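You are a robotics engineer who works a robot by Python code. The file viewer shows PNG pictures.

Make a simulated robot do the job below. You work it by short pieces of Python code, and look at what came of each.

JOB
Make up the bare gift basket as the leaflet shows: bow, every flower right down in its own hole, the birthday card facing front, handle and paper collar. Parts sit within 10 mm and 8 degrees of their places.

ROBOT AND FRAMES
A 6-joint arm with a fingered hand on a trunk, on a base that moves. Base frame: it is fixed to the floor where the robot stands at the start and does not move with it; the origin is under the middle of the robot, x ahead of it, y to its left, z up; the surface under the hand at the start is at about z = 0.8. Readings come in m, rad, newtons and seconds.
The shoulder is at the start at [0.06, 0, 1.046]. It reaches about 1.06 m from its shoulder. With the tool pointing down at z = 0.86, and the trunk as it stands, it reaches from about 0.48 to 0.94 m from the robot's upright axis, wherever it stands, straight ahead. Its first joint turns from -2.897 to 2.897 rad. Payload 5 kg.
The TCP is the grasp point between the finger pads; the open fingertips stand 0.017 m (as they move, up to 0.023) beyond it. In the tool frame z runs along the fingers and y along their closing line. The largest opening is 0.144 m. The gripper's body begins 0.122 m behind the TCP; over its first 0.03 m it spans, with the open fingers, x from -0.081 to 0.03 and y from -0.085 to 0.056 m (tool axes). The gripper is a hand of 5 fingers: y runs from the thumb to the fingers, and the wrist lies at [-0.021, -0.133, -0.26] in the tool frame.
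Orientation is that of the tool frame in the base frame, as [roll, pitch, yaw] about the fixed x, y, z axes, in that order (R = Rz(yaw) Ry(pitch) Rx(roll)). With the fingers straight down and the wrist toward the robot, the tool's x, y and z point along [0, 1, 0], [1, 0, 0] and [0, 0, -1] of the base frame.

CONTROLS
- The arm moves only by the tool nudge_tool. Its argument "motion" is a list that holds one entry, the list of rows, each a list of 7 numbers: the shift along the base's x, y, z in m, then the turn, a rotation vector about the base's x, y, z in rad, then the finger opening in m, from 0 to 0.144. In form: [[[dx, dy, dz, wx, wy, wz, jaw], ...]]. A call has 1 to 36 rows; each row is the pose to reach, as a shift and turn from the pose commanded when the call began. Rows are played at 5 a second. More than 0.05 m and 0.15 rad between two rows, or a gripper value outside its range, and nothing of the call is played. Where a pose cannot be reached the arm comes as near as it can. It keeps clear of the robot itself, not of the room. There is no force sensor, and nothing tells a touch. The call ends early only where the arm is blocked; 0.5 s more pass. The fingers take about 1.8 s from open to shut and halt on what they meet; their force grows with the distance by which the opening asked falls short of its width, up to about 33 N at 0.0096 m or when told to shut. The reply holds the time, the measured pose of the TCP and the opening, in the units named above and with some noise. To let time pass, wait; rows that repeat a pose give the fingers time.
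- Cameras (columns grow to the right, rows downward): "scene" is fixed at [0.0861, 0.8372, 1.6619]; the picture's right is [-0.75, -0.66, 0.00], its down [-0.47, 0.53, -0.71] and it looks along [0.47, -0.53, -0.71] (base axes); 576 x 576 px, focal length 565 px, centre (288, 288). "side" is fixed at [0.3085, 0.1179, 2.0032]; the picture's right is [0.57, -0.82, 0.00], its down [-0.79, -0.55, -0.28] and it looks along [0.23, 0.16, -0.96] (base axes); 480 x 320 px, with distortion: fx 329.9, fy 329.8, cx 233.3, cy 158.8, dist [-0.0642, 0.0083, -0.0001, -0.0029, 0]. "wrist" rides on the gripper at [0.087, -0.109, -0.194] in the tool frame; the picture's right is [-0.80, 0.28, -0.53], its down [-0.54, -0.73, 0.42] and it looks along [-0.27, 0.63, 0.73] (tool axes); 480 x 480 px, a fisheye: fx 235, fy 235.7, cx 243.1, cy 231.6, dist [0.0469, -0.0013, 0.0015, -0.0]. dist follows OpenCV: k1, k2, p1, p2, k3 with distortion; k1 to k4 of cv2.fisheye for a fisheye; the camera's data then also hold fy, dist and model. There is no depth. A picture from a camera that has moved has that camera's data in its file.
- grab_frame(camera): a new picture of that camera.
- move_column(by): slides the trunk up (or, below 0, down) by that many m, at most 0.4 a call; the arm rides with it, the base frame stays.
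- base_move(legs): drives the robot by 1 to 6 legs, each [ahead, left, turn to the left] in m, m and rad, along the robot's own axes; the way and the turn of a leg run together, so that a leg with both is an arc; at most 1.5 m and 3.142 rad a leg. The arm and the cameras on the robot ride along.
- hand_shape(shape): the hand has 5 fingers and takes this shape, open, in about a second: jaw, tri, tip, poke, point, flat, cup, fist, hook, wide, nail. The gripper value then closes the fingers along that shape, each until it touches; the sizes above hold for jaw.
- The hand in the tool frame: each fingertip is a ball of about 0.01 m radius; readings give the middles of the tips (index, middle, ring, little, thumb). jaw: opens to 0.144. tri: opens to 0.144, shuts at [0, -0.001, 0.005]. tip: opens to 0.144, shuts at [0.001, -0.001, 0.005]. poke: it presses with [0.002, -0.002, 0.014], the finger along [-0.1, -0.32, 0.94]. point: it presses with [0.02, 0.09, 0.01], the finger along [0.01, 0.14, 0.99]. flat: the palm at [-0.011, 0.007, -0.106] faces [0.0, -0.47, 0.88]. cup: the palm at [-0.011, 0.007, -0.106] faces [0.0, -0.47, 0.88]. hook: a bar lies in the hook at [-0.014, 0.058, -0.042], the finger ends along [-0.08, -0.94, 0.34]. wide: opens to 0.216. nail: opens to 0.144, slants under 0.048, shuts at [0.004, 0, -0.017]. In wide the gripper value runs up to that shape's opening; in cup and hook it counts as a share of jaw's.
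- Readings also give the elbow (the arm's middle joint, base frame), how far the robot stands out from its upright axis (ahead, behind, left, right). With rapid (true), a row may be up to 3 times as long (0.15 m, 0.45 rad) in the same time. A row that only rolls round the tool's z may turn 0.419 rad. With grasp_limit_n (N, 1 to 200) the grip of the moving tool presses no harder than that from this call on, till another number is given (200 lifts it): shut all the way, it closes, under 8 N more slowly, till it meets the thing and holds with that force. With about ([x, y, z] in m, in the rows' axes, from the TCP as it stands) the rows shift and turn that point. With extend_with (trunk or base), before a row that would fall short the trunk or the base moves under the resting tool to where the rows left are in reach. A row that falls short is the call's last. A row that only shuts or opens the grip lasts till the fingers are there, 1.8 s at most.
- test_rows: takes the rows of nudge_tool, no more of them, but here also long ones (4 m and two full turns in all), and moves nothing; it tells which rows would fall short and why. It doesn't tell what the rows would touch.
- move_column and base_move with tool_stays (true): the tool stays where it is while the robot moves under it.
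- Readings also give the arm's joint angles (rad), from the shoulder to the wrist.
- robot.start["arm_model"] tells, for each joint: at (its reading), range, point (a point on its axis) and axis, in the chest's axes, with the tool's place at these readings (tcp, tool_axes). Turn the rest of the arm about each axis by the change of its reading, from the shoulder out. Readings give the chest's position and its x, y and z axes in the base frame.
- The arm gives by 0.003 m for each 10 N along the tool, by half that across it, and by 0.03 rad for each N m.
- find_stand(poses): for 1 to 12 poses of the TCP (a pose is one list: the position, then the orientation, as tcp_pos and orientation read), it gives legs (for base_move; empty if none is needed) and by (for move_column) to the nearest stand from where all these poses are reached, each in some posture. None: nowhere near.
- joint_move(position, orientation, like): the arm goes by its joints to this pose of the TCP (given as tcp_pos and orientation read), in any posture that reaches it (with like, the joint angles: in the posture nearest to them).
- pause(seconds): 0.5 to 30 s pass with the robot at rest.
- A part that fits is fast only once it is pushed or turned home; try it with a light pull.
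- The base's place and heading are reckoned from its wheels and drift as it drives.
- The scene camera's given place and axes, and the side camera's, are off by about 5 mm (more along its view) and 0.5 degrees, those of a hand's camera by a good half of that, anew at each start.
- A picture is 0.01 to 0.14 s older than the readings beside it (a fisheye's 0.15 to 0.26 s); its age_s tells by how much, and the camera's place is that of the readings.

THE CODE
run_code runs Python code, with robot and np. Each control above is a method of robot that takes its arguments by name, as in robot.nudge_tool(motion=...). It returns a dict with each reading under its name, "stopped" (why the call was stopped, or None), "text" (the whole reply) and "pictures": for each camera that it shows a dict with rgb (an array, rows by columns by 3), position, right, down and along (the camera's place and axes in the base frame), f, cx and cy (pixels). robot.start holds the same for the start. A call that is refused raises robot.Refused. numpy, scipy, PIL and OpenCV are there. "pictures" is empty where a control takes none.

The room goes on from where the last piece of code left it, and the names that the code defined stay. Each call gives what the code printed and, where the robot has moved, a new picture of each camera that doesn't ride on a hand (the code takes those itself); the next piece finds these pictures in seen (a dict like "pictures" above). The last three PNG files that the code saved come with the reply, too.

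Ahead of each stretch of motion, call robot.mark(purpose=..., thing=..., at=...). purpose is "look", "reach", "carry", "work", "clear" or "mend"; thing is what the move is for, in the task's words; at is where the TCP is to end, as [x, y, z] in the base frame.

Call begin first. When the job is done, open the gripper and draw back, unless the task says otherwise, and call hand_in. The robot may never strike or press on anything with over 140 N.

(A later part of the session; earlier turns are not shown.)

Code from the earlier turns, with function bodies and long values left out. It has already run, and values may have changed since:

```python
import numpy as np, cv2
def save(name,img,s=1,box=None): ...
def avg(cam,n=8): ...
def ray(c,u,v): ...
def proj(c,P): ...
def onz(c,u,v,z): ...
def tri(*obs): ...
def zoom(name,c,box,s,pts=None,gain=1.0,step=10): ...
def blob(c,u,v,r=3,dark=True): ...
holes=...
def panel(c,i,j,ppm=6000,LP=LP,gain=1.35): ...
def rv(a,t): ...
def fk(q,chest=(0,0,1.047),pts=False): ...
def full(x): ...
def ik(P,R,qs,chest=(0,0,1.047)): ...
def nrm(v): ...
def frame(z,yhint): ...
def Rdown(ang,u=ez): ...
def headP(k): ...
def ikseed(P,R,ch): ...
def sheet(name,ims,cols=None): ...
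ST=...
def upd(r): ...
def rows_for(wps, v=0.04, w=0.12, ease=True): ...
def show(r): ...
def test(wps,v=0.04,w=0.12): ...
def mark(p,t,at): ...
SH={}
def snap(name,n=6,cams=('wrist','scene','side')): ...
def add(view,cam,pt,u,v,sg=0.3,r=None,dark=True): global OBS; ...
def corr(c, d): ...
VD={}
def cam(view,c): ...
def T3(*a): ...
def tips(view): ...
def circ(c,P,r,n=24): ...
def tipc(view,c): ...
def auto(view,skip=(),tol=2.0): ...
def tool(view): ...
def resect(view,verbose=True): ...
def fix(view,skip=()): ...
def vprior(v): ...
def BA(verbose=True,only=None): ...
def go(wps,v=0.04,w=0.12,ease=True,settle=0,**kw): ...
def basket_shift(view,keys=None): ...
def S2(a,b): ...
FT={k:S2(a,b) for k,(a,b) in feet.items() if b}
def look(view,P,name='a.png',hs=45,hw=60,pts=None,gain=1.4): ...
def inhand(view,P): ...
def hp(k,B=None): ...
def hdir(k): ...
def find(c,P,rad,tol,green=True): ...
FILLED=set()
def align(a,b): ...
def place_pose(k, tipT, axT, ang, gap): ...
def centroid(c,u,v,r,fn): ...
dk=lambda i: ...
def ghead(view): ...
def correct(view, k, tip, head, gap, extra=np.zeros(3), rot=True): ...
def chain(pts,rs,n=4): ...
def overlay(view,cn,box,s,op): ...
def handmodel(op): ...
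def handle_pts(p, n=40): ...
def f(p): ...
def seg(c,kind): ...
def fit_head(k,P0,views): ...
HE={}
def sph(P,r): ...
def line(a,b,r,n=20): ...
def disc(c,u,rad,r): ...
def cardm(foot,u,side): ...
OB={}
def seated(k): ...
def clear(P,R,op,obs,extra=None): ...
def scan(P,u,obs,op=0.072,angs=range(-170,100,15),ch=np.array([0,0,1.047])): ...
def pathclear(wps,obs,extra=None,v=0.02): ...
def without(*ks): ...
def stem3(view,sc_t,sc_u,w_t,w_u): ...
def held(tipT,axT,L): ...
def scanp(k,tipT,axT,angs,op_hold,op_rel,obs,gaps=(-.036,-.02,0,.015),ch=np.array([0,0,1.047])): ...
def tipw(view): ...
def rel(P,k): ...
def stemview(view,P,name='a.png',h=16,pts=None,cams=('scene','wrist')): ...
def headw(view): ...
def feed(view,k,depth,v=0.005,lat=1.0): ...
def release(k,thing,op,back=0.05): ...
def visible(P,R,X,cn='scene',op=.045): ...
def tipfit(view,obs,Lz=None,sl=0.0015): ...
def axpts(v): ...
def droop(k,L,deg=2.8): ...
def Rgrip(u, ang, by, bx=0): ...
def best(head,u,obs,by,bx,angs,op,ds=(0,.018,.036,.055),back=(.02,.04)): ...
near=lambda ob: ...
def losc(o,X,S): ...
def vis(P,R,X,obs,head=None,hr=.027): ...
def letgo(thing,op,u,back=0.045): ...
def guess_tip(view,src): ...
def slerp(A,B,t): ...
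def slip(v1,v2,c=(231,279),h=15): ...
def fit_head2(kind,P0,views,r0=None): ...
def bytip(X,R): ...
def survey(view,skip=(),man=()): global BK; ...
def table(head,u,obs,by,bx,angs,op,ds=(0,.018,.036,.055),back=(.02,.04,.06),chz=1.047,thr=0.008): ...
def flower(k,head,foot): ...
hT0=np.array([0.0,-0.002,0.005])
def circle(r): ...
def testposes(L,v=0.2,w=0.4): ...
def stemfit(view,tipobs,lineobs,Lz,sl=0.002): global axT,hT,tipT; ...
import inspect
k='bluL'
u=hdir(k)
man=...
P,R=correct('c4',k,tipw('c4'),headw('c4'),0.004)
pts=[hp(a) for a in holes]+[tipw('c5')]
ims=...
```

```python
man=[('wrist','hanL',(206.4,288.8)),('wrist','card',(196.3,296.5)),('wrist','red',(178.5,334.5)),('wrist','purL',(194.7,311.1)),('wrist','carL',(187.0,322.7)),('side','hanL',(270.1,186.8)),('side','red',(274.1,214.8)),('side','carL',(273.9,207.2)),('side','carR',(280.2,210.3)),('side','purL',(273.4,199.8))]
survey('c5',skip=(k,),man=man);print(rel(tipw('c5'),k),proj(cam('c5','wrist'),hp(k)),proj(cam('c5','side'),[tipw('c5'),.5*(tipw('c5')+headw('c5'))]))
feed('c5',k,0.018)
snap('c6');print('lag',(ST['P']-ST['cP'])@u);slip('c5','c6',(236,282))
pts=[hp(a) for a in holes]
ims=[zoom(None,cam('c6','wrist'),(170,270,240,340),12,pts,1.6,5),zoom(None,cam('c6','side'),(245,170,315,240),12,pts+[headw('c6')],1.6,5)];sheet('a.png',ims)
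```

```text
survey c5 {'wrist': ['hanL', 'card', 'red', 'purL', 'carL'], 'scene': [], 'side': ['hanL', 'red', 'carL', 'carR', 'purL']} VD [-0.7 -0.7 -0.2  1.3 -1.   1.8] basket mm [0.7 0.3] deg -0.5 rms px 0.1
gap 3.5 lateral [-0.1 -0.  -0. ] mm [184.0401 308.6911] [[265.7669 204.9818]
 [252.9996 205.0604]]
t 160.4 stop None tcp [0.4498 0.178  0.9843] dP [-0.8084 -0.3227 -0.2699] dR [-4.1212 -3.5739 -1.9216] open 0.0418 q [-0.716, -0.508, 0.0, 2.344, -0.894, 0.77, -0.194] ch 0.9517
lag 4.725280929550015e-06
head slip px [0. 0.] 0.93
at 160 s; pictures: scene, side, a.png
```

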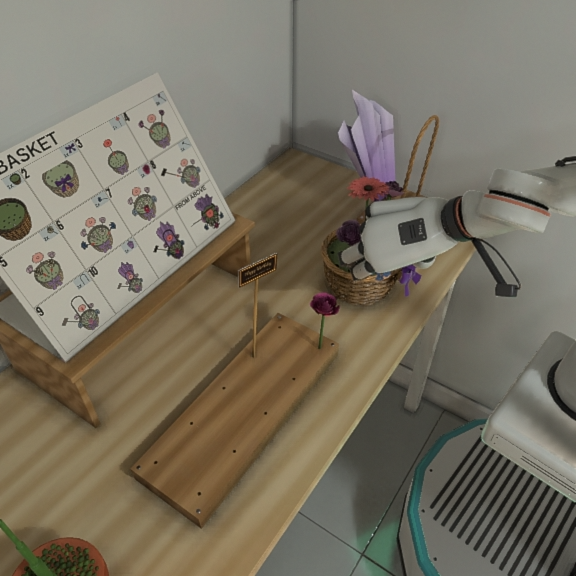

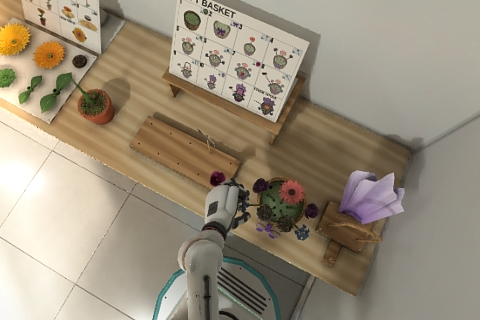

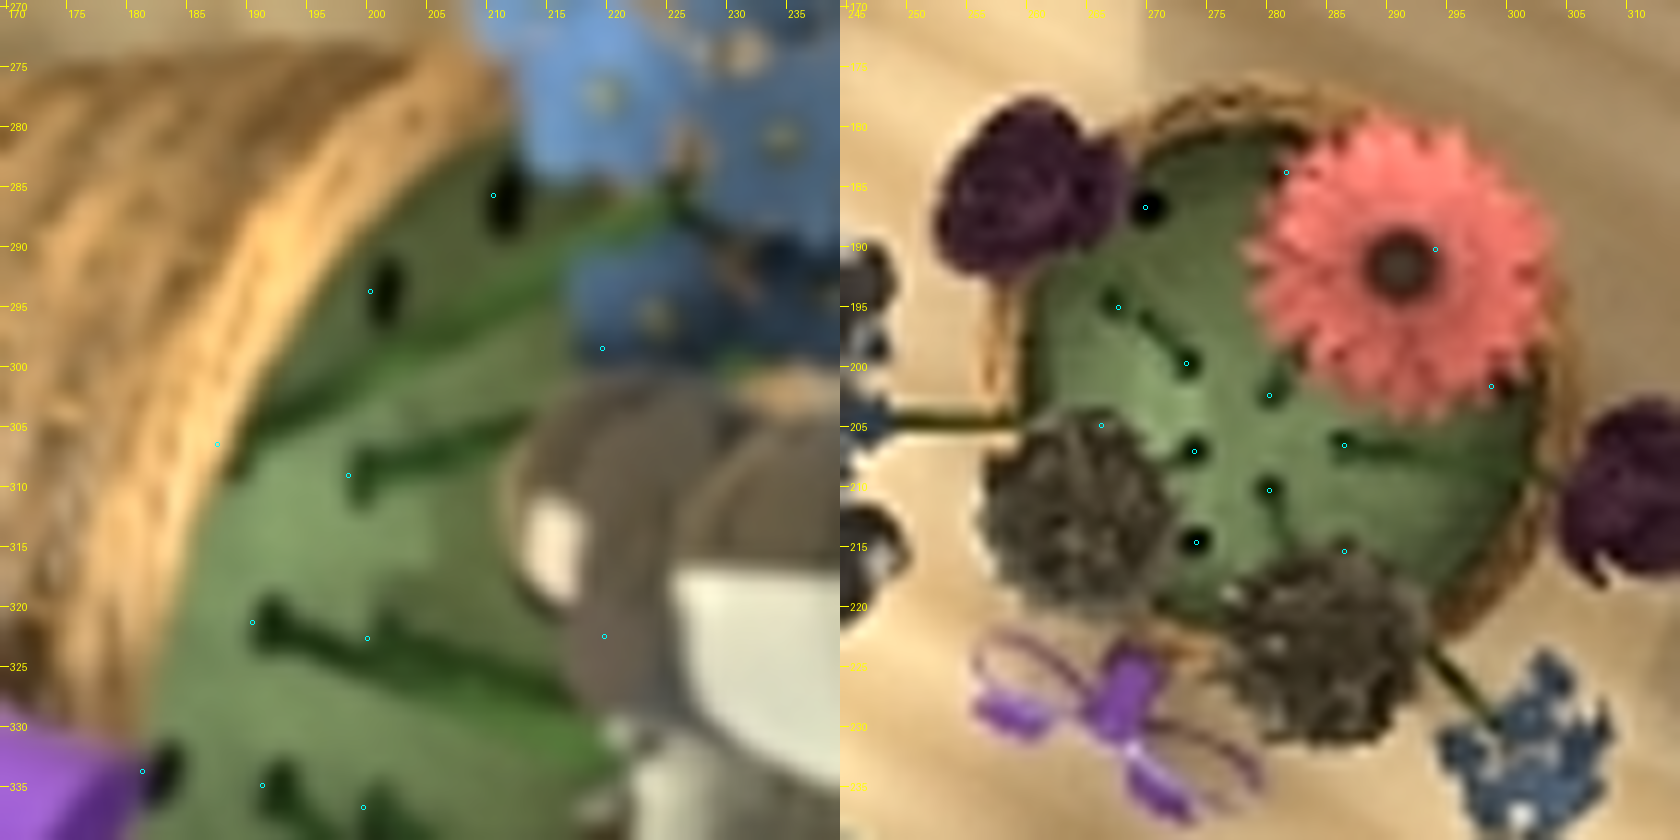

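```python
VD['c6']=VD['c5'];print(rel(tipw('c6'),k))
feed('c6',k,0.048,lat=0)
snap('c7');VD['c7']=VD['c5'];print('lag',(ST['P']-ST['cP'])@u);slip('c6','c7',(236,282));print(rel(tipw('c7'),k))
pts=[hp(a) for a in holes]
ims=[zoom(None,cam('c7','wrist'),(170,250,270,350),8,pts,1.6,5),zoom(None,cam('c7','side'),(240,170,310,240),12,pts+[headw('c7')],1.6,5)];sheet('a.png',ims)
```

```text
gap -18.3 lateral [ 0.1  1.3 -0.7] mm
t 162.2 stop None tcp [0.4628 0.165  0.9624] dP [-0.9729  0.0801  0.8845] dR [-2.8856 -3.2546  0.6927] open 0.042 q [-0.649, -0.487, 0.0, 2.384, -0.873, 0.667, -0.182] ch 0.9517
lag 0.0011536356140777473
head slip px [ 0.   -0.25] 0.94
gap -45.3 lateral [ 0.   1.9 -1.1] mm
at 162 s; pictures: scene, side, a.png
```

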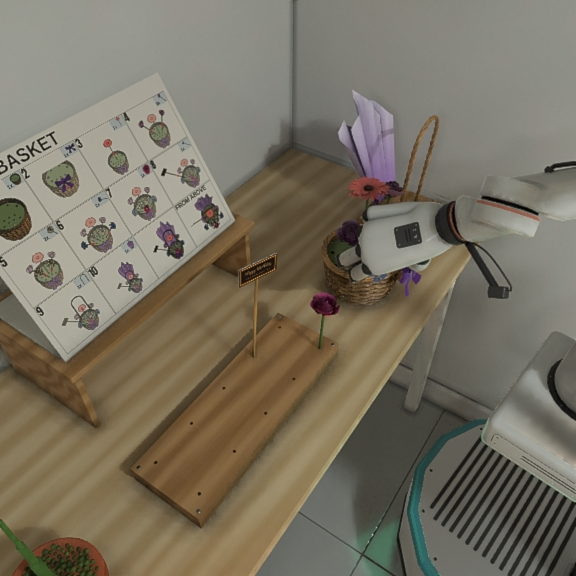

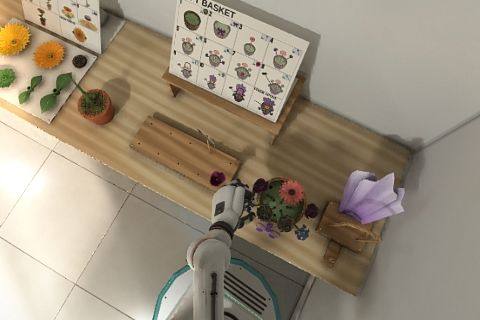

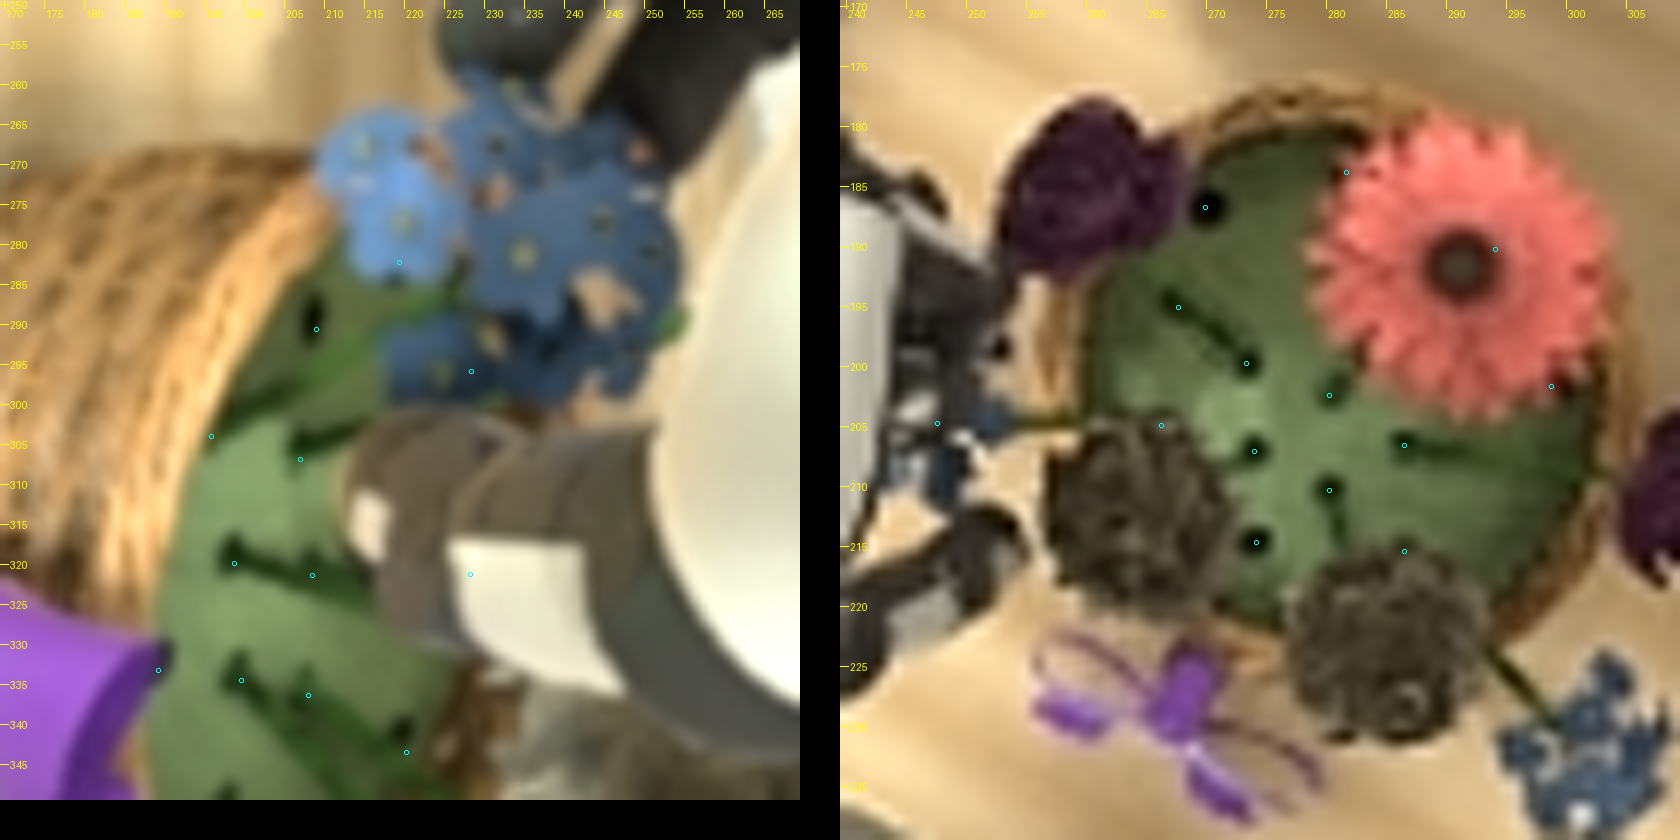

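```python
mark('work','second blue flower',ST['cP']-u*0.003)
go([(ST['cP']-u*0.003,None,None)],v=0.003,ease=False,settle=2)
snap('c8');VD['c8']=VD['c5'];print('lag',(ST['P']-ST['cP'])@u);slip('c7','c8',(236,282));print(rel(tipw('c8'),k))
FILLED.add('bluL');OB['bluL']=flower('bluL',droop('bluL',.107,3.0),hp('bluL'))
```

```text
t 163.2 stop None tcp [0.4642 0.1644 0.9626] dP [-0.9049  0.8281  3.4102] dR [-1.629  -4.2036 -0.0797] open 0.0435 q [-0.644, -0.485, 0.0, 2.384, -0.871, 0.66, -0.182] ch 0.9517
lag 0.0034174620903913403
head slip px [0.5  0.25] 0.94
gap -47.0 lateral [ 0.6  1.2 -0.4] mm
at 163 s; pictures: scene, side
```

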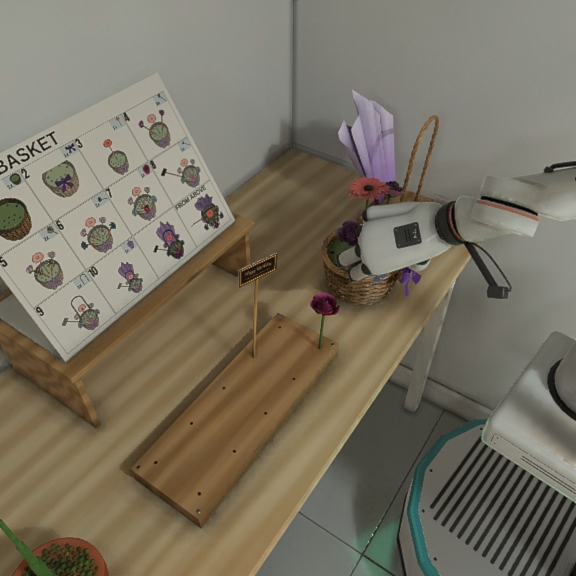

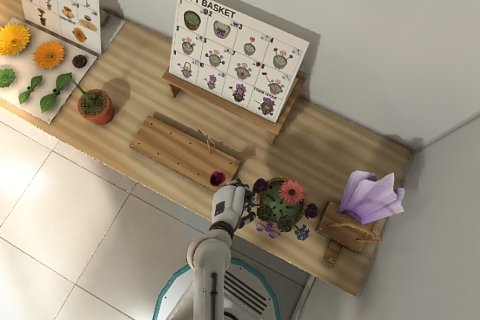

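```python
k='red';u=hdir(k);Hr=hp(k)+u*0.107;print(Hr,u)
obs=near(OB)
for by,bx in[(0,0),(0,8),(0,-8),(8,0),(-8,0),(15,0),(-15,0),(0,15),(0,-15),(10,8),(-10,8)]:
    table(Hr,u,obs,by,bx,range(-180,180,12),0.06,chz=0.951,thr=0.004)
```

```text
[0.4324 0.0685 0.9599] [-0.6133 -0.0697  0.7868]
    0 0 -180:5carR q7=2.8 | 96:5carL X3 q7=-3.0
    0 8 -180:6carR q7=2.9
    0 -8 -180:4carR q7=2.7 | 96:5carR X6 q7=3.0
    8 0 -180:5carL X2 q7=3.0
    -8 0 -180:4carR q7=2.6 | 96:6carR X10 q7=3.0
    15 0 -108:4carL q7=2.8
    -15 0 96:6carR X2 q7=2.9
    0 15 -180:7carR q7=3.0 | -168:4carL q7=2.9 | -108:5carL q7=2.3
    0 -15 -180:4carR q7=2.6 | 96:4carR q7=2.9
    10 8 -180:6carL X16 q7=-3.0 | -108:5carL q7=2.7
    -10 8 -180:4carR q7=2.6 | 96:8carR X1 q7=-3.0
at 163 s; pictures: none, as the robot has not moved
```

```python
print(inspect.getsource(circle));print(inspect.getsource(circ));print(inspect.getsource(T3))
X={}
for a,sc,sd in(('carL',(394.6,239.3),(264.3,212.3)),('carR',(411.0,217.8),(284.6,223.4))):
    X[a]=T3(('b8','scene',*sc),('b8','side',*sd))
    Y=X[a] if len(np.shape(X[a]))==1 else X[a][0]
    print(a,Y,np.linalg.norm(Y-hp(a)),np.degrees(np.arccos(nrm(Y-hp(a))@hdir(a))),OB[a][0])
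```

```text
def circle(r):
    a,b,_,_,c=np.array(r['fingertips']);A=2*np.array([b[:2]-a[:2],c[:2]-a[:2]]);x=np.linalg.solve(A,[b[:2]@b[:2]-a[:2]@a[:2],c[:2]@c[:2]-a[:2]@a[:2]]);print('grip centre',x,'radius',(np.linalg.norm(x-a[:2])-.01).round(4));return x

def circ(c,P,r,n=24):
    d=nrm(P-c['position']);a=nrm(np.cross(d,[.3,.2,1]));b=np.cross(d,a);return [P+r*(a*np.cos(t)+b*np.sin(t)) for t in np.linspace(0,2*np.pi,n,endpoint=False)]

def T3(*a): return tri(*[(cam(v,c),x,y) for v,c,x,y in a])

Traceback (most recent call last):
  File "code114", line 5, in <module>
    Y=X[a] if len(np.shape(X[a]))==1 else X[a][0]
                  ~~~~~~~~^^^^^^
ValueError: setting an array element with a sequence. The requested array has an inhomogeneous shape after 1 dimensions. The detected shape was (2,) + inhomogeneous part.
at 163 s; pictures: none, as the robot has not moved
```

```python
X={}
for a,sc,sd in(('carL',(394.6,239.3),(264.3,212.3)),('carR',(411.0,217.8),(284.6,223.4))):
    Y,e=T3(('b8','scene',*sc),('b8','side',*sd));X[a]=Y
    print(a,Y,e,np.linalg.norm(Y-hp(a)),np.degrees(np.arccos(nrm(Y-hp(a))@hdir(a))),OB[a][0])
ims=[]
for v,c,h in(('b8','scene',35),('c1','side',25),('b8','wrist',70),('c5','wrist',70)):
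    C=cam(v,c);uu,vv=proj(C,.5*(X['carL']+X['carR'])).round().astype(int)
    ims.append(zoom(None,C,(uu-h,vv-h,uu+h,vv+h),int(350/h),circ(C,X['carL'],.024)+circ(C,X['carR'],.024),1.6,10))
sheet('a.png',ims,2)
```

```text
carL [0.4676 0.1086 0.9841] [0.0013, 0.0013] 0.12117461836634762 2.39643554463655 [0.4628 0.1152 0.9946 0.0225]
carR [0.4752 0.04   0.9889] [0.0004, 0.0004] 0.1247055384681487 1.4338527332049098 [0.4707 0.0337 0.9888 0.0225]
at 163 s; pictures: a.png
```

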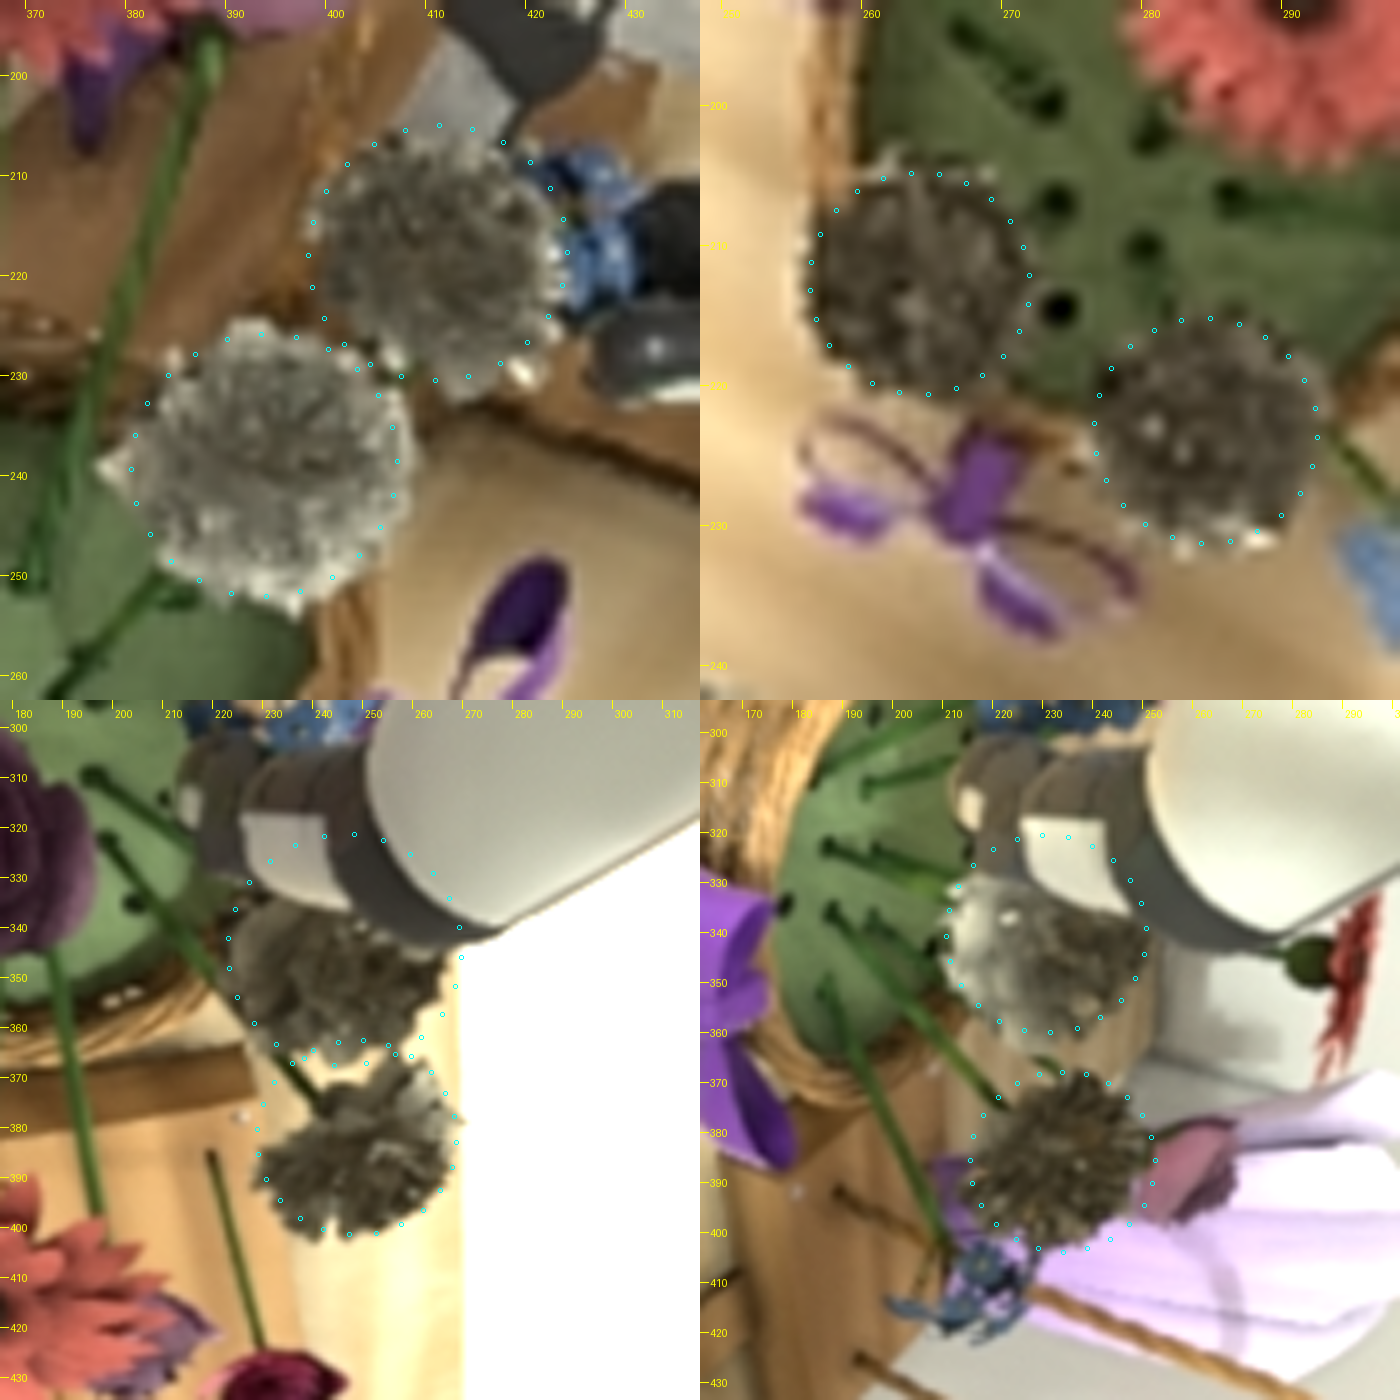

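```python
OB['carL']=np.vstack([sph(np.array([0.4676,0.1086,0.985]),.0235),line(hp('carL'),X['carL'],.003)])
OB['carR']=np.vstack([sph(np.array([0.4752,0.040,0.988]),.0235),line(hp('carR'),X['carR'],.003)])
obs=near(OB)
for by,bx in[(0,0),(0,8),(0,-8),(8,0),(-8,0),(15,0),(-15,0),(0,15),(0,-15),(10,8),(-10,8)]:
    table(Hr,u,obs,by,bx,range(-180,180,6),0.06,chz=0.951,thr=0.005)
```

```text
0 0 -102:5carL q7=2.4 | -96:5carR q7=2.4 | 102:5carR X8 q7=-3.0
    0 8 -102:6carL q7=2.4 | -96:5carR q7=2.3 | 102:6carR q7=-2.8
    0 -8 -96:6carR q7=2.4 | 96:5carL X6 q7=3.0
    8 0 -102:5carL q7=2.6 | -96:5carR q7=2.6
    -8 0 -96:5carR q7=2.2 | 96:5carL X10 q7=3.0 | 102:5carR X4 q7=3.0
    15 0 -102:5carL q7=2.8 | -96:6carR X11 q7=2.7
    -15 0 -96:5carR q7=2.0 | 96:5carL X2 q7=2.9 | 102:5carR q7=2.8
    0 15 -102:7carL q7=2.3 | -96:5carR q7=2.2 | 102:7carR q7=-2.6
    0 -15 -96:6carR q7=2.4 | 96:6carL q7=2.9
    10 8 -102:7carL X6 q7=2.6 | 102:5carR q7=-2.6
    -10 8 -102:5carL q7=2.1 | -96:6carR q7=2.0 | 102:7carR X8 q7=-3.0
at 163 s; pictures: none, as the robot has not moved
```

```python
Hk=HE['red'][:3];uK=nrm(Hk-FT['red']);print(uK)
for ang,by,bx in[(-100,0,10),(-100,-10,10),(-98,-15,5),(-98,-25,5),(102,0,12),(100,15,10),(100,25,10)]:
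    R=Rgrip(u,ang,by,bx);P=Hr-R@hT0
    print('==',ang,by,bx,[ '%.1f%s'%(clear(P+u*d,R,.046,obs)[0]*1000,clear(P+u*d,R,.046,obs)[1]) for d in(0,.02,.04)],clear(P,R,.06,obs))
    mid=(np.array([.48,.29,1.1]),Rgrip(uK,ang,by,bx),None)
    for d in (0.07,0):
        try: testposes([(ST['cP']+[0,0,.12],None,None),mid,(P+u*d,R,None)])
        except Exception as e: print(e)
```

```text
[-0.0271 -0.0243  0.9993]
== -100 0 10 ['8.3carR', '11.1carR', '21.5carR'] (np.float64(0.007848933292423373), 'carL')
9 would fall short: row 9 (row 9: the arm would meet the robot's body; short by 0.046 m and 0.157 rad; the last pose is in reach with the trunk moved by -0.35 m; with extend_with the robot looks for a place from which the rows are in reach) [-0.74 -0.78  0.    2.44 -1.22  1.64  2.14]
9 would fall short: row 9 (row 9: the arm would meet the robot's body; short by 0.02 m and 0.052 rad; the last pose is in reach with the trunk moved by -0.35 m; with extend_with the robot looks for a place from which the rows are in reach) [-0.63 -0.63  0.    2.5  -1.15  1.35  2.31]
== -100 -10 10 ['7.5carL', '11.5carR', '21.1carR'] (np.float64(0.006568585818464239), 'carL')
9 would fall short: row 7, 9 (row 7: joint 5 at its end (1 is at the shoulder); short by 0.004 m and 0.122 rad; the last pose is in reach with the trunk moved by 0.1 m; with extend_with the robot looks for a place from which the rows are in reach) [-0.6  -0.68  0.    2.32 -1.09  1.67  1.9 ]
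9 would fall short: row 7 (row 7: joint 5 at its end (1 is at the shoulder); short by 0.003 m and 0.14 rad; another posture of the arm reaches the last pose; with extend_with the robot looks for a place from which the rows are in reach) [-0.52 -0.54  0.    2.37 -1.01  1.41  2.05]
== -98 -15 5 ['6.7carL', '11.0carR', '21.5carR'] (np.float64(0.006249894067211038), 'carL')
9 would fall short: row 6, 7, 8 (row 6: joint 5 at its end (1 is at the shoulder); short by 0.003 m and 0.035 rad; the last pose is in reach with the trunk moved by 0.05 m; with extend_with the robot looks for a place from which the rows are in reach) [-0.64 -0.58  0.    2.25 -1.18  1.81  1.81]
9 would fall short: row 6, 7 (row 6: joint 5 at its end (1 is at the shoulder); short by 0.003 m and 0.035 rad; another posture of the arm reaches the last pose; with extend_with the robot looks for a place from which the rows are in reach) [-0.56 -0.44  0.    2.29 -1.09  1.56  1.97]
== -98 -25 5 ['3.6carL', '11.6carR', '21.2carR'] (np.float64(0.0038107890550671715), 'carL')
9 would fall short: row 6, 7, 8 (row 6: joint 5 at its end (1 is at the shoulder); short by 0.014 m and 0.244 rad; another posture of the arm reaches the last pose; with extend_with the robot looks for a place from which the rows are in reach) [-0.54 -0.46  0.    2.13 -1.13  1.9   1.59]
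9 would fall short: row 6, 7, 8 (row 6: joint 5 at its end (1 is at the shoulder); short by 0.014 m and 0.244 rad; another posture of the arm reaches the last pose; with extend_with the robot looks for a place from which the rows are in reach) [-0.49 -0.33  0.    2.16 -1.03  1.66  1.74]
== 102 0 12 ['8.4carR', '11.8carL', '22.6carL'] (np.float64(0.007205158512374733), 'carR')
5 would fall short: row 5 (row 5: the arm would meet the robot's body; short by 0.071 m and 0.192 rad; the last pose is in reach with the trunk moved by -0.35 m; with extend_with the robot looks for a place from which the rows are in reach) [ 0.1  -0.77  0.    2.36  0.2   1.37 -2.67]
5 would fall short: row 5 (row 5: the arm would meet the robot's body; short by 0.044 m and 0.122 rad; the last pose is in reach with the trunk moved by -0.35 m; with extend_with the robot looks for a place from which the rows are in reach) [ 0.06 -0.62  0.    2.42  0.33  1.13 -2.69]
== 100 15 10 ['0.2carL', '11.9carL', '22.0carL'] (np.float64(0.0001688978175233731), 'carL')
6 would fall short: row 6 (row 6: the arm would meet the robot's body; short by 0.015 m and 0.035 rad; the last pose is in reach with the trunk moved by 0.1 m; with extend_with the robot looks for a place from which the rows are in reach) [ 0.04 -0.56  0.    2.18  0.02  1.56 -2.52]
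6 every row is in reach [ 0.02 -0.42  0.    2.22  0.12  1.34 -2.51]
== 100 25 10 ['-7.7carL', '9.4carL', '22.3carL'] (np.float64(-0.007660166571413815), 'carL')
6 every row is in reach [-0.01 -0.42  0.    2.05 -0.11  1.69 -2.44]
6 every row is in reach [-0.03 -0.29  0.    2.08 -0.01  1.49 -2.42]
at 163 s; pictures: scene, side
```

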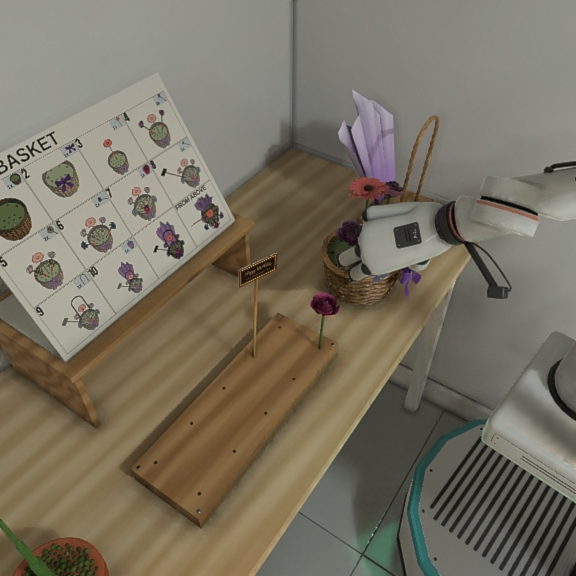

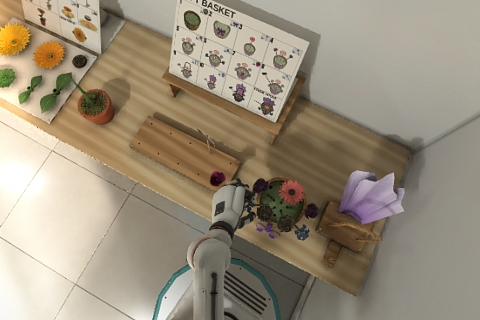

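```python
am=robot.start['arm_model'];print([(np.round(j['range'],2).tolist()) for j in (am['joints'] if 'joints' in am else am)] if True else '')
for ang,by,bx in[(-100,0,10),(-100,-8,10),(102,0,12),(101,8,12),(101,10,15),(101,5,20)]:
    R=Rgrip(u,ang,by,bx);P=Hr-R@hT0
    print('==',ang,by,bx,[ '%.1f%s'%(clear(P+u*d,R,.046,obs)[0]*1000,clear(P+u*d,R,.046,obs)[1]) for d in(0,.02,.04)],clear(P,R,.06,obs))
    Rp=Rgrip(uK,ang,by,bx);Pp=Hk-Rp@hT0
    for cz in(1.047,1.10,1.15,1.2):
        print('  ',cz,*['%s e%.0f'%(ikseed(PP,RR,np.array([0,0,cz]))[0].round(2)[[0,1,3,4,5,6]],1000*ikseed(PP,RR,np.array([0,0,cz]))[1]) for PP,RR in((P,R),(P+u*.07,R),(Pp,Rp))])
```

```text
Traceback (most recent call last):
  File "code118", line 1, in <module>
    am=robot.start['arm_model'];print([(np.round(j['range'],2).tolist()) for j in (am['joints'] if 'joints' in am else am)] if True else '')
                                                 ~^^^^^^^^^
TypeError: string indices must be integers, not 'str'
at 163 s; pictures: none, as the robot has not moved
```

```python
print(am['range'] if 'range' in am else am)
for ang,by,bx in[(-100,0,10),(-100,-8,10),(102,0,12),(101,8,12),(101,10,15),(101,5,20)]:
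    R=Rgrip(u,ang,by,bx);P=Hr-R@hT0
    print('==',ang,by,bx,[ '%.1f%s'%(clear(P+u*d,R,.046,obs)[0]*1000,clear(P+u*d,R,.046,obs)[1]) for d in(0,.02,.04)],clear(P,R,.06,obs))
    Rp=Rgrip(uK,ang,by,bx);Pp=Hk-Rp@hT0
    for cz in(1.047,1.10,1.15,1.2):
        print('  ',cz,*['%s e%.0f'%(ikseed(PP,RR,np.array([0,0,cz]))[0].round(2)[[0,1,3,4,5,6]],1000*ikseed(PP,RR,np.array([0,0,cz]))[1]) for PP,RR in((P,R),(P+u*.07,R),(Pp,Rp))])
```

```text
[[-2.86234, 2.86234], [-1.46608, 2.05949], [0.0, 0.0], [0.03491, 2.56563], [-2.86234, 2.86234], [-2.86234, 2.86234], [-3.00197, 3.00197]]
== -100 0 10 ['8.3carR', '11.1carR', '21.5carR'] (np.float64(0.007848933292423373), 'carL')
   1.047 [-0.63 -0.42  2.57 -1.16  1.16  2.58] e25 [-0.73 -0.66  2.57 -1.16  1.44  2.37] e23 [-0.76  0.33  1.65 -0.88  1.78  1.91] e0
   1.1 [-0.63 -0.23  2.57 -1.2   1.07  2.77] e41 [-0.72 -0.49  2.57 -1.14  1.34  2.51] e47 [-0.76  0.39  1.71 -0.82  1.64  2.01] e0
   1.15 [-0.64 -0.05  2.57 -1.29  0.97  3.  ] e50 [-0.73 -0.3   2.57 -1.15  1.24  2.69] e64 [-0.76  0.45  1.75 -0.78  1.51  2.1 ] e0
   1.2 [-0.66  0.16  2.57  2.16 -0.89  0.64] e52 [-0.75 -0.09  2.57 -1.21  1.12  2.94] e75 [-0.76  0.53  1.77 -0.74  1.39  2.18] e0
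== -100 -8 10 ['7.9carL', '11.4carR', '21.2carR'] (np.float64(0.006828007268170098), 'carL')
   1.047 [-0.55 -0.45  2.57 -1.04  1.13  2.39] e1 [-0.63 -0.67  2.56 -1.06  1.4   2.2 ] e0 [-0.71  0.41  1.54 -0.87  1.93  1.72] e0
   1.1 [-0.55 -0.28  2.57 -1.07  1.02  2.55] e19 [-0.62 -0.52  2.57 -1.03  1.3   2.32] e24 [-0.71  0.46  1.6  -0.8   1.77  1.82] e0
   1.15 [-0.55 -0.11  2.57 -1.14  0.92  2.74] e29 [-0.62 -0.35  2.57 -1.03  1.19  2.46] e42 [-0.71  0.52  1.64 -0.75  1.64  1.9 ] e0
   1.2 [-0.56  0.07  2.57 -1.27  0.81  3.  ] e34 [-0.63 -0.16  2.57 -1.07  1.06  2.66] e55 [-0.71  0.59  1.67 -0.7   1.52  1.98] e0
== 102 0 12 ['8.4carR', '11.8carL', '22.6carL'] (np.float64(0.007205158512374733), 'carR')
   1.047 [ 0.06 -0.5   2.57  0.54  0.9  -2.84] e10 [ 0.1  -0.74  2.57  0.34  1.14 -2.75] e6 [-0.46  0.24  1.78  0.15  1.28 -2.04] e0
   1.1 [ 0.06 -0.33  2.57  0.66  0.81 -2.96] e28 [ 0.09 -0.58  2.57  0.4   1.05 -2.8 ] e33 [-0.46  0.3   1.84  0.22  1.15 -2.07] e0
   1.15 [ 0.02 -0.19  2.57  0.78  0.68 -3.  ] e42 [ 0.1  -0.41  2.57  0.5   0.96 -2.89] e54 [-0.46  0.37  1.87  0.3   1.04 -2.1 ] e0
   1.2 [0.08 0.03 2.57 1.1  0.65 2.86] e47 [ 0.09 -0.23  2.57  0.64  0.83 -3.  ] e69 [-0.46  0.45  1.9  -2.26 -0.94  1.49] e0
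== 101 8 12 ['5.0carL', '11.7carL', '21.9carL'] (np.float64(0.005049638675662351), 'carL')
   1.047 [ 0.01 -0.44  2.5   0.39  0.95 -2.64] e0 [ 0.04 -0.65  2.49  0.23  1.18 -2.58] e0 [-0.45  0.35  1.64  0.07  1.46 -2.02] e0
   1.1 [ 0.01 -0.34  2.57  0.55  0.8  -2.76] e2 [ 0.04 -0.57  2.57  0.32  1.04 -2.63] e7 [-0.45  0.4   1.7   0.14  1.34 -2.04] e0
   1.15 [ 0.01 -0.18  2.57  0.7   0.7  -2.89] e15 [ 0.03 -0.42  2.57  0.41  0.94 -2.7 ] e28 [-0.45  0.47  1.74  0.2   1.23 -2.06] e0
   1.2 [-0.02 -0.03  2.57  0.87  0.57 -3.  ] e24 [ 0.04 -0.24  2.57  0.54  0.82 -2.8 ] e43 [-0.45  0.55  1.76  0.27  1.13 -2.09] e0
== 101 10 15 ['3.0carL', '11.5carL', '21.0carL'] (np.float64(0.002988703849698734), 'carL')
   1.047 [-0.05 -0.44  2.48  0.29  0.91 -2.48] e0 [-0.04 -0.64  2.47  0.14  1.14 -2.43] e0 [-0.47  0.38  1.59 -0.    1.51 -1.98] e0
   1.1 [-0.05 -0.35  2.56  0.45  0.74 -2.58] e0 [-0.04 -0.59  2.57  0.24  0.99 -2.47] e3 [-0.47  0.43  1.65  0.06  1.38 -1.98] e0
   1.15 [-0.05 -0.19  2.57  0.61  0.62 -2.71] e12 [-0.04 -0.43  2.57  0.32  0.88 -2.52] e24 [-0.48  0.5   1.69  0.12  1.27 -1.99] e0
   1.2 [-0.05 -0.02  2.57  0.86  0.51 -2.93] e19 [-0.04 -0.26  2.57  0.45  0.75 -2.61] e40 [-0.48  0.57  1.71  0.18  1.17 -2.01] e0
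== 101 5 20 ['4.7carL', '10.2carL', '19.1carL'] (np.float64(0.004668388604706978), 'carL')
   1.047 [-0.13 -0.52  2.57  0.27  0.73 -2.34] e1 [-0.13 -0.75  2.55  0.09  0.99 -2.27] e0 [-0.53  0.32  1.66 -0.05  1.39 -1.88] e0
   1.1 [-0.13 -0.36  2.57  0.39  0.62 -2.41] e20 [-0.13 -0.61  2.57  0.15  0.88 -2.29] e24 [-0.53  0.37  1.72  0.02  1.25 -1.88] e0
   1.15 [-0.13 -0.2   2.57  0.58  0.49 -2.56] e34 [-0.13 -0.45  2.57  0.24  0.76 -2.33] e46 [-0.53  0.44  1.76  0.08  1.13 -1.89] e0
   1.2 [-0.12 -0.02  2.57  0.93  0.37 -2.87] e41 [-0.13 -0.27  2.57  0.38  0.62 -2.41] e62 [-0.53  0.51  1.78  0.14  1.02 -1.9 ] e0
at 163 s; pictures: none, as the robot has not moved
```

```python
print(list(SH.keys()))
C=cam('0','scene');zoom('a.png',C,(40,150,250,350),7,None,1.5,20)
ims=[zoom(None,cam(v,'wrist'),(0,0,480,480),1,None,1.3,40) for v in('0','bow1','bow5','b8','c1','c8')];sheet('b.png',ims,3)
```

```text
['0', 'bow1', 'bow2', 'bow3', 'bow4', 'bow5', 'bow6', 'bow6b', 'bow7', 'bow8', 'g1', 'g2', 'g3', 'g4', 'g5', 'g6', 'g7', 'g8', 'p1', 'p2', 'p3', 'p4', 'p5', 'p6', 'p7', 'q1', 'q2', 'q3', 'q4', 'q5', 'c1', 'c2', 'c3', 'c4', 'c5', 'c6', 'c7', 'd1', 'd2', 'd3', 'd4', 'd5', 'd6', 'b0', 'b1', 'b2', 'b3', 'b4', 'b5', 'b6', 'b7', 'b8', 'c8']
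at 163 s; pictures: a.png, b.png
```

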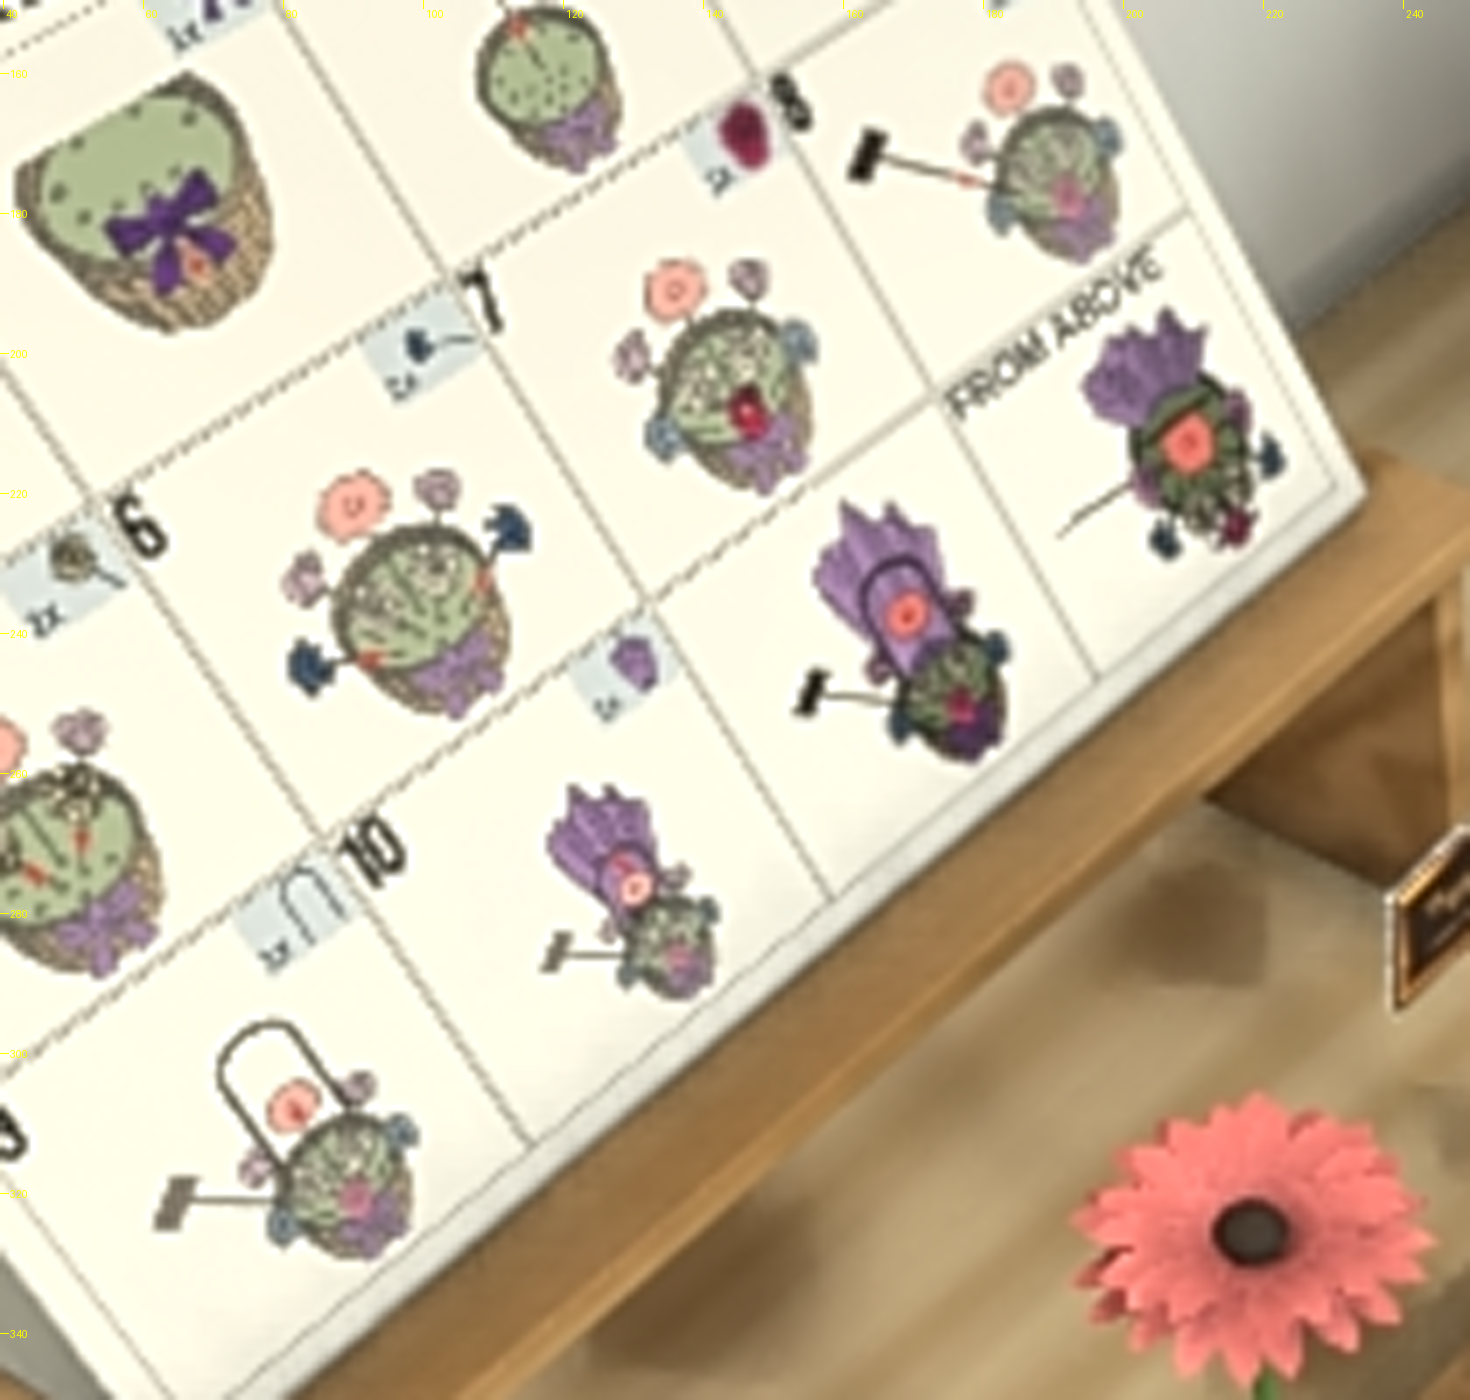

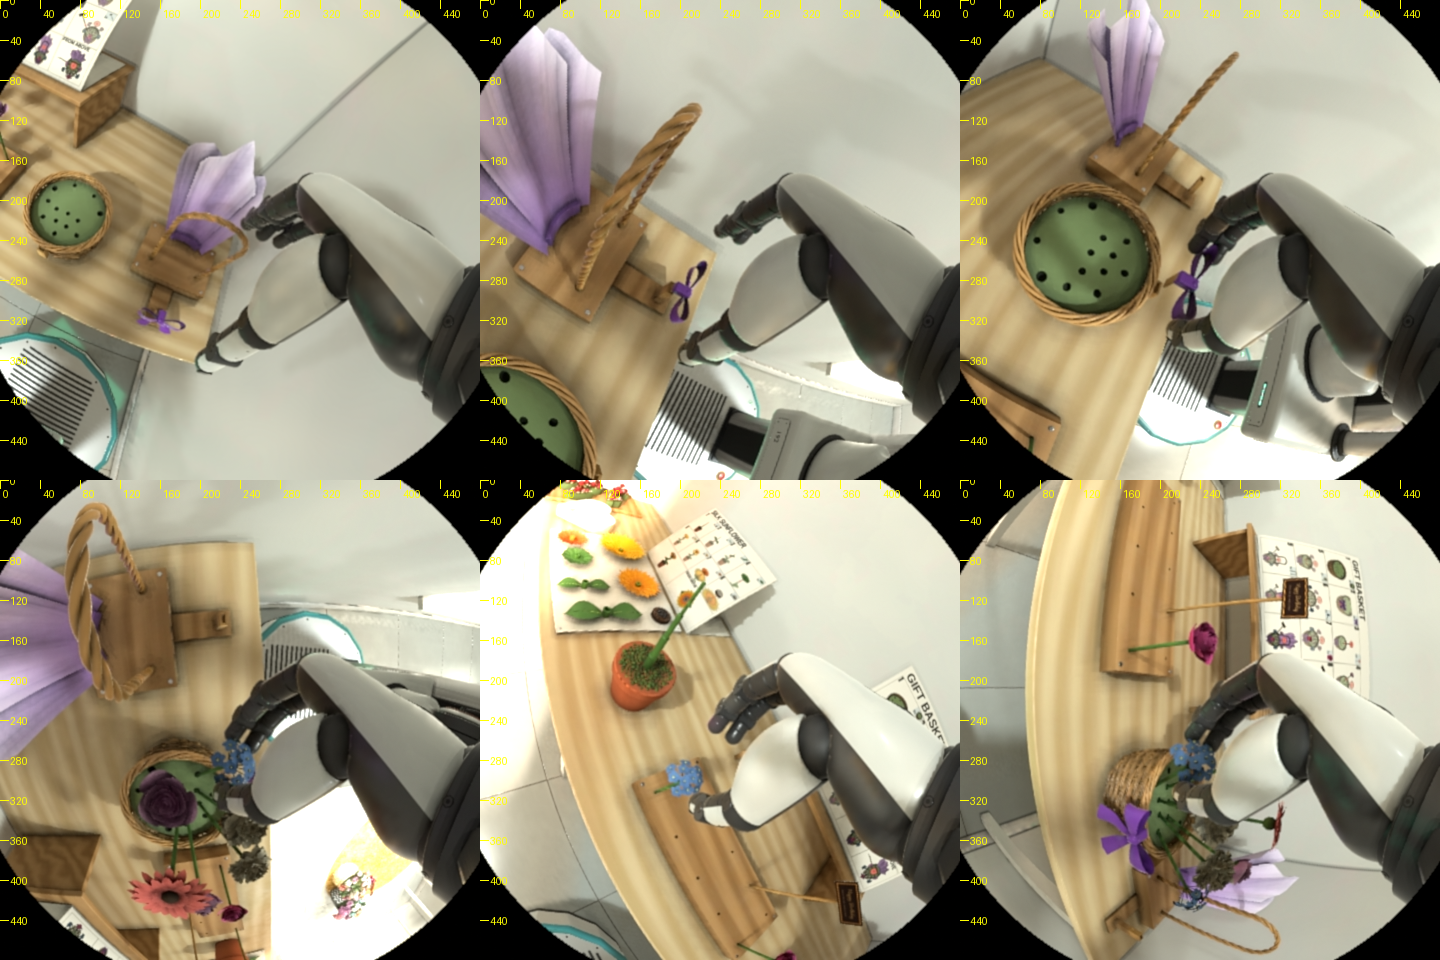

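```python
ang,by,bx=101,0,12
R=Rgrip(u,ang,by,bx);P=Hr-R@hT0
print([ '%.1f%s'%(clear(P+u*d,R,.046,obs)[0]*1000,clear(P+u*d,R,.046,obs)[1]) for d in(0,.02,.04)],clear(P,R,.06,obs))
for bxx in(-.08,-.1,-.12,-.14):
    ch=np.array([bxx,0,.951]);print(bxx,*['%s e%.0f'%(ikseed(PP,RR,ch)[0].round(2)[[0,1,3,4,5,6]],1000*ikseed(PP,RR,ch)[1]) for PP,RR in((P,R),(P+u*.07,R),(P+u*.11,R))])
RK=Rgrip(uK,ang,by,bx);PK=Hk+[0,0,.005]-RK@np.array([0,-.002,.005]) 
print(PK,Hk,RK, hT0)
```

```text
['7.9carL', '11.3carL', '22.2carL'] (np.float64(0.007821689274494094), 'carR')
-0.08 [ 0.05 -0.36  2.25  0.4   1.04 -2.7 ] e0 [ 0.07 -0.52  2.22  0.28  1.23 -2.66] e0 [ 0.09 -0.59  2.19  0.21  1.35 -2.65] e0
-0.1 [ 0.05 -0.3   2.2   0.41  1.02 -2.71] e0 [ 0.07 -0.46  2.18  0.29  1.2  -2.66] e0 [ 0.09 -0.53  2.15  0.23  1.32 -2.65] e0
-0.12 [ 0.04 -0.24  2.15  0.42  1.01 -2.71] e0 [ 0.07 -0.4   2.14  0.3   1.18 -2.66] e0 [ 0.08 -0.47  2.11  0.24  1.29 -2.65] e0
-0.14 [ 0.04 -0.19  2.09  0.42  1.01 -2.71] e0 [ 0.06 -0.34  2.09  0.31  1.17 -2.66] e0 [ 0.08 -0.41  2.07  0.25  1.27 -2.64] e0
[0.4784 0.2988 0.9635] [0.4794 0.296  0.954 ] [[-0.9495 -0.3001  0.0915]
 [-0.3119  0.9341 -0.1737]
 [-0.0333 -0.1935 -0.9805]] [ 0.    -0.002  0.005]
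at 163 s; pictures: none, as the robot has not moved
```

```python
print(OB['rcard'][:,:3].min(0),OB['rcard'][:,:3].max(0))
for ang,by,bx in[(101,0,0),(101,0,8),(101,0,12),(101,-8,8),(-100,0,8)]:
    RK=Rgrip(uK,ang,by,bx);PK=Hk-RK@hT0
    print(ang,by,bx,[clear(PK+uK*d,RK,.068,without('rred')) for d in(0,.03,.06)])
```

```text
[0.5397 0.3403 0.832 ] [0.5612 0.4211 1.07  ]
101 0 0 [(np.float64(-0.003370084983832824), 'rcard'), (np.float64(0.0006218580042394615), 'rcard'), (np.float64(0.002440616050007752), 'rcard')]
101 0 8 [(np.float64(0.0003377310227823801), 'rcard'), (np.float64(0.0025417054851286586), 'rcard'), (np.float64(0.0026217568900160125), 'rcard')]
101 0 12 [(np.float64(0.003539315030627636), 'rcard'), (np.float64(0.002715415289393448), 'rcard'), (np.float64(0.003964597639996786), 'rcard')]
101 -8 8 [(np.float64(0.01030629292916994), 'rcard'), (np.float64(0.009320610469187241), 'rcard'), (np.float64(0.011972983707584876), 'rcard')]
-100 0 8 [(np.float64(0.0207123768723508), 'bluL'), (np.float64(0.033008059658151505), 'purL'), (np.float64(0.04083746200347077), 'rcard')]
at 163 s; pictures: none, as the robot has not moved
```

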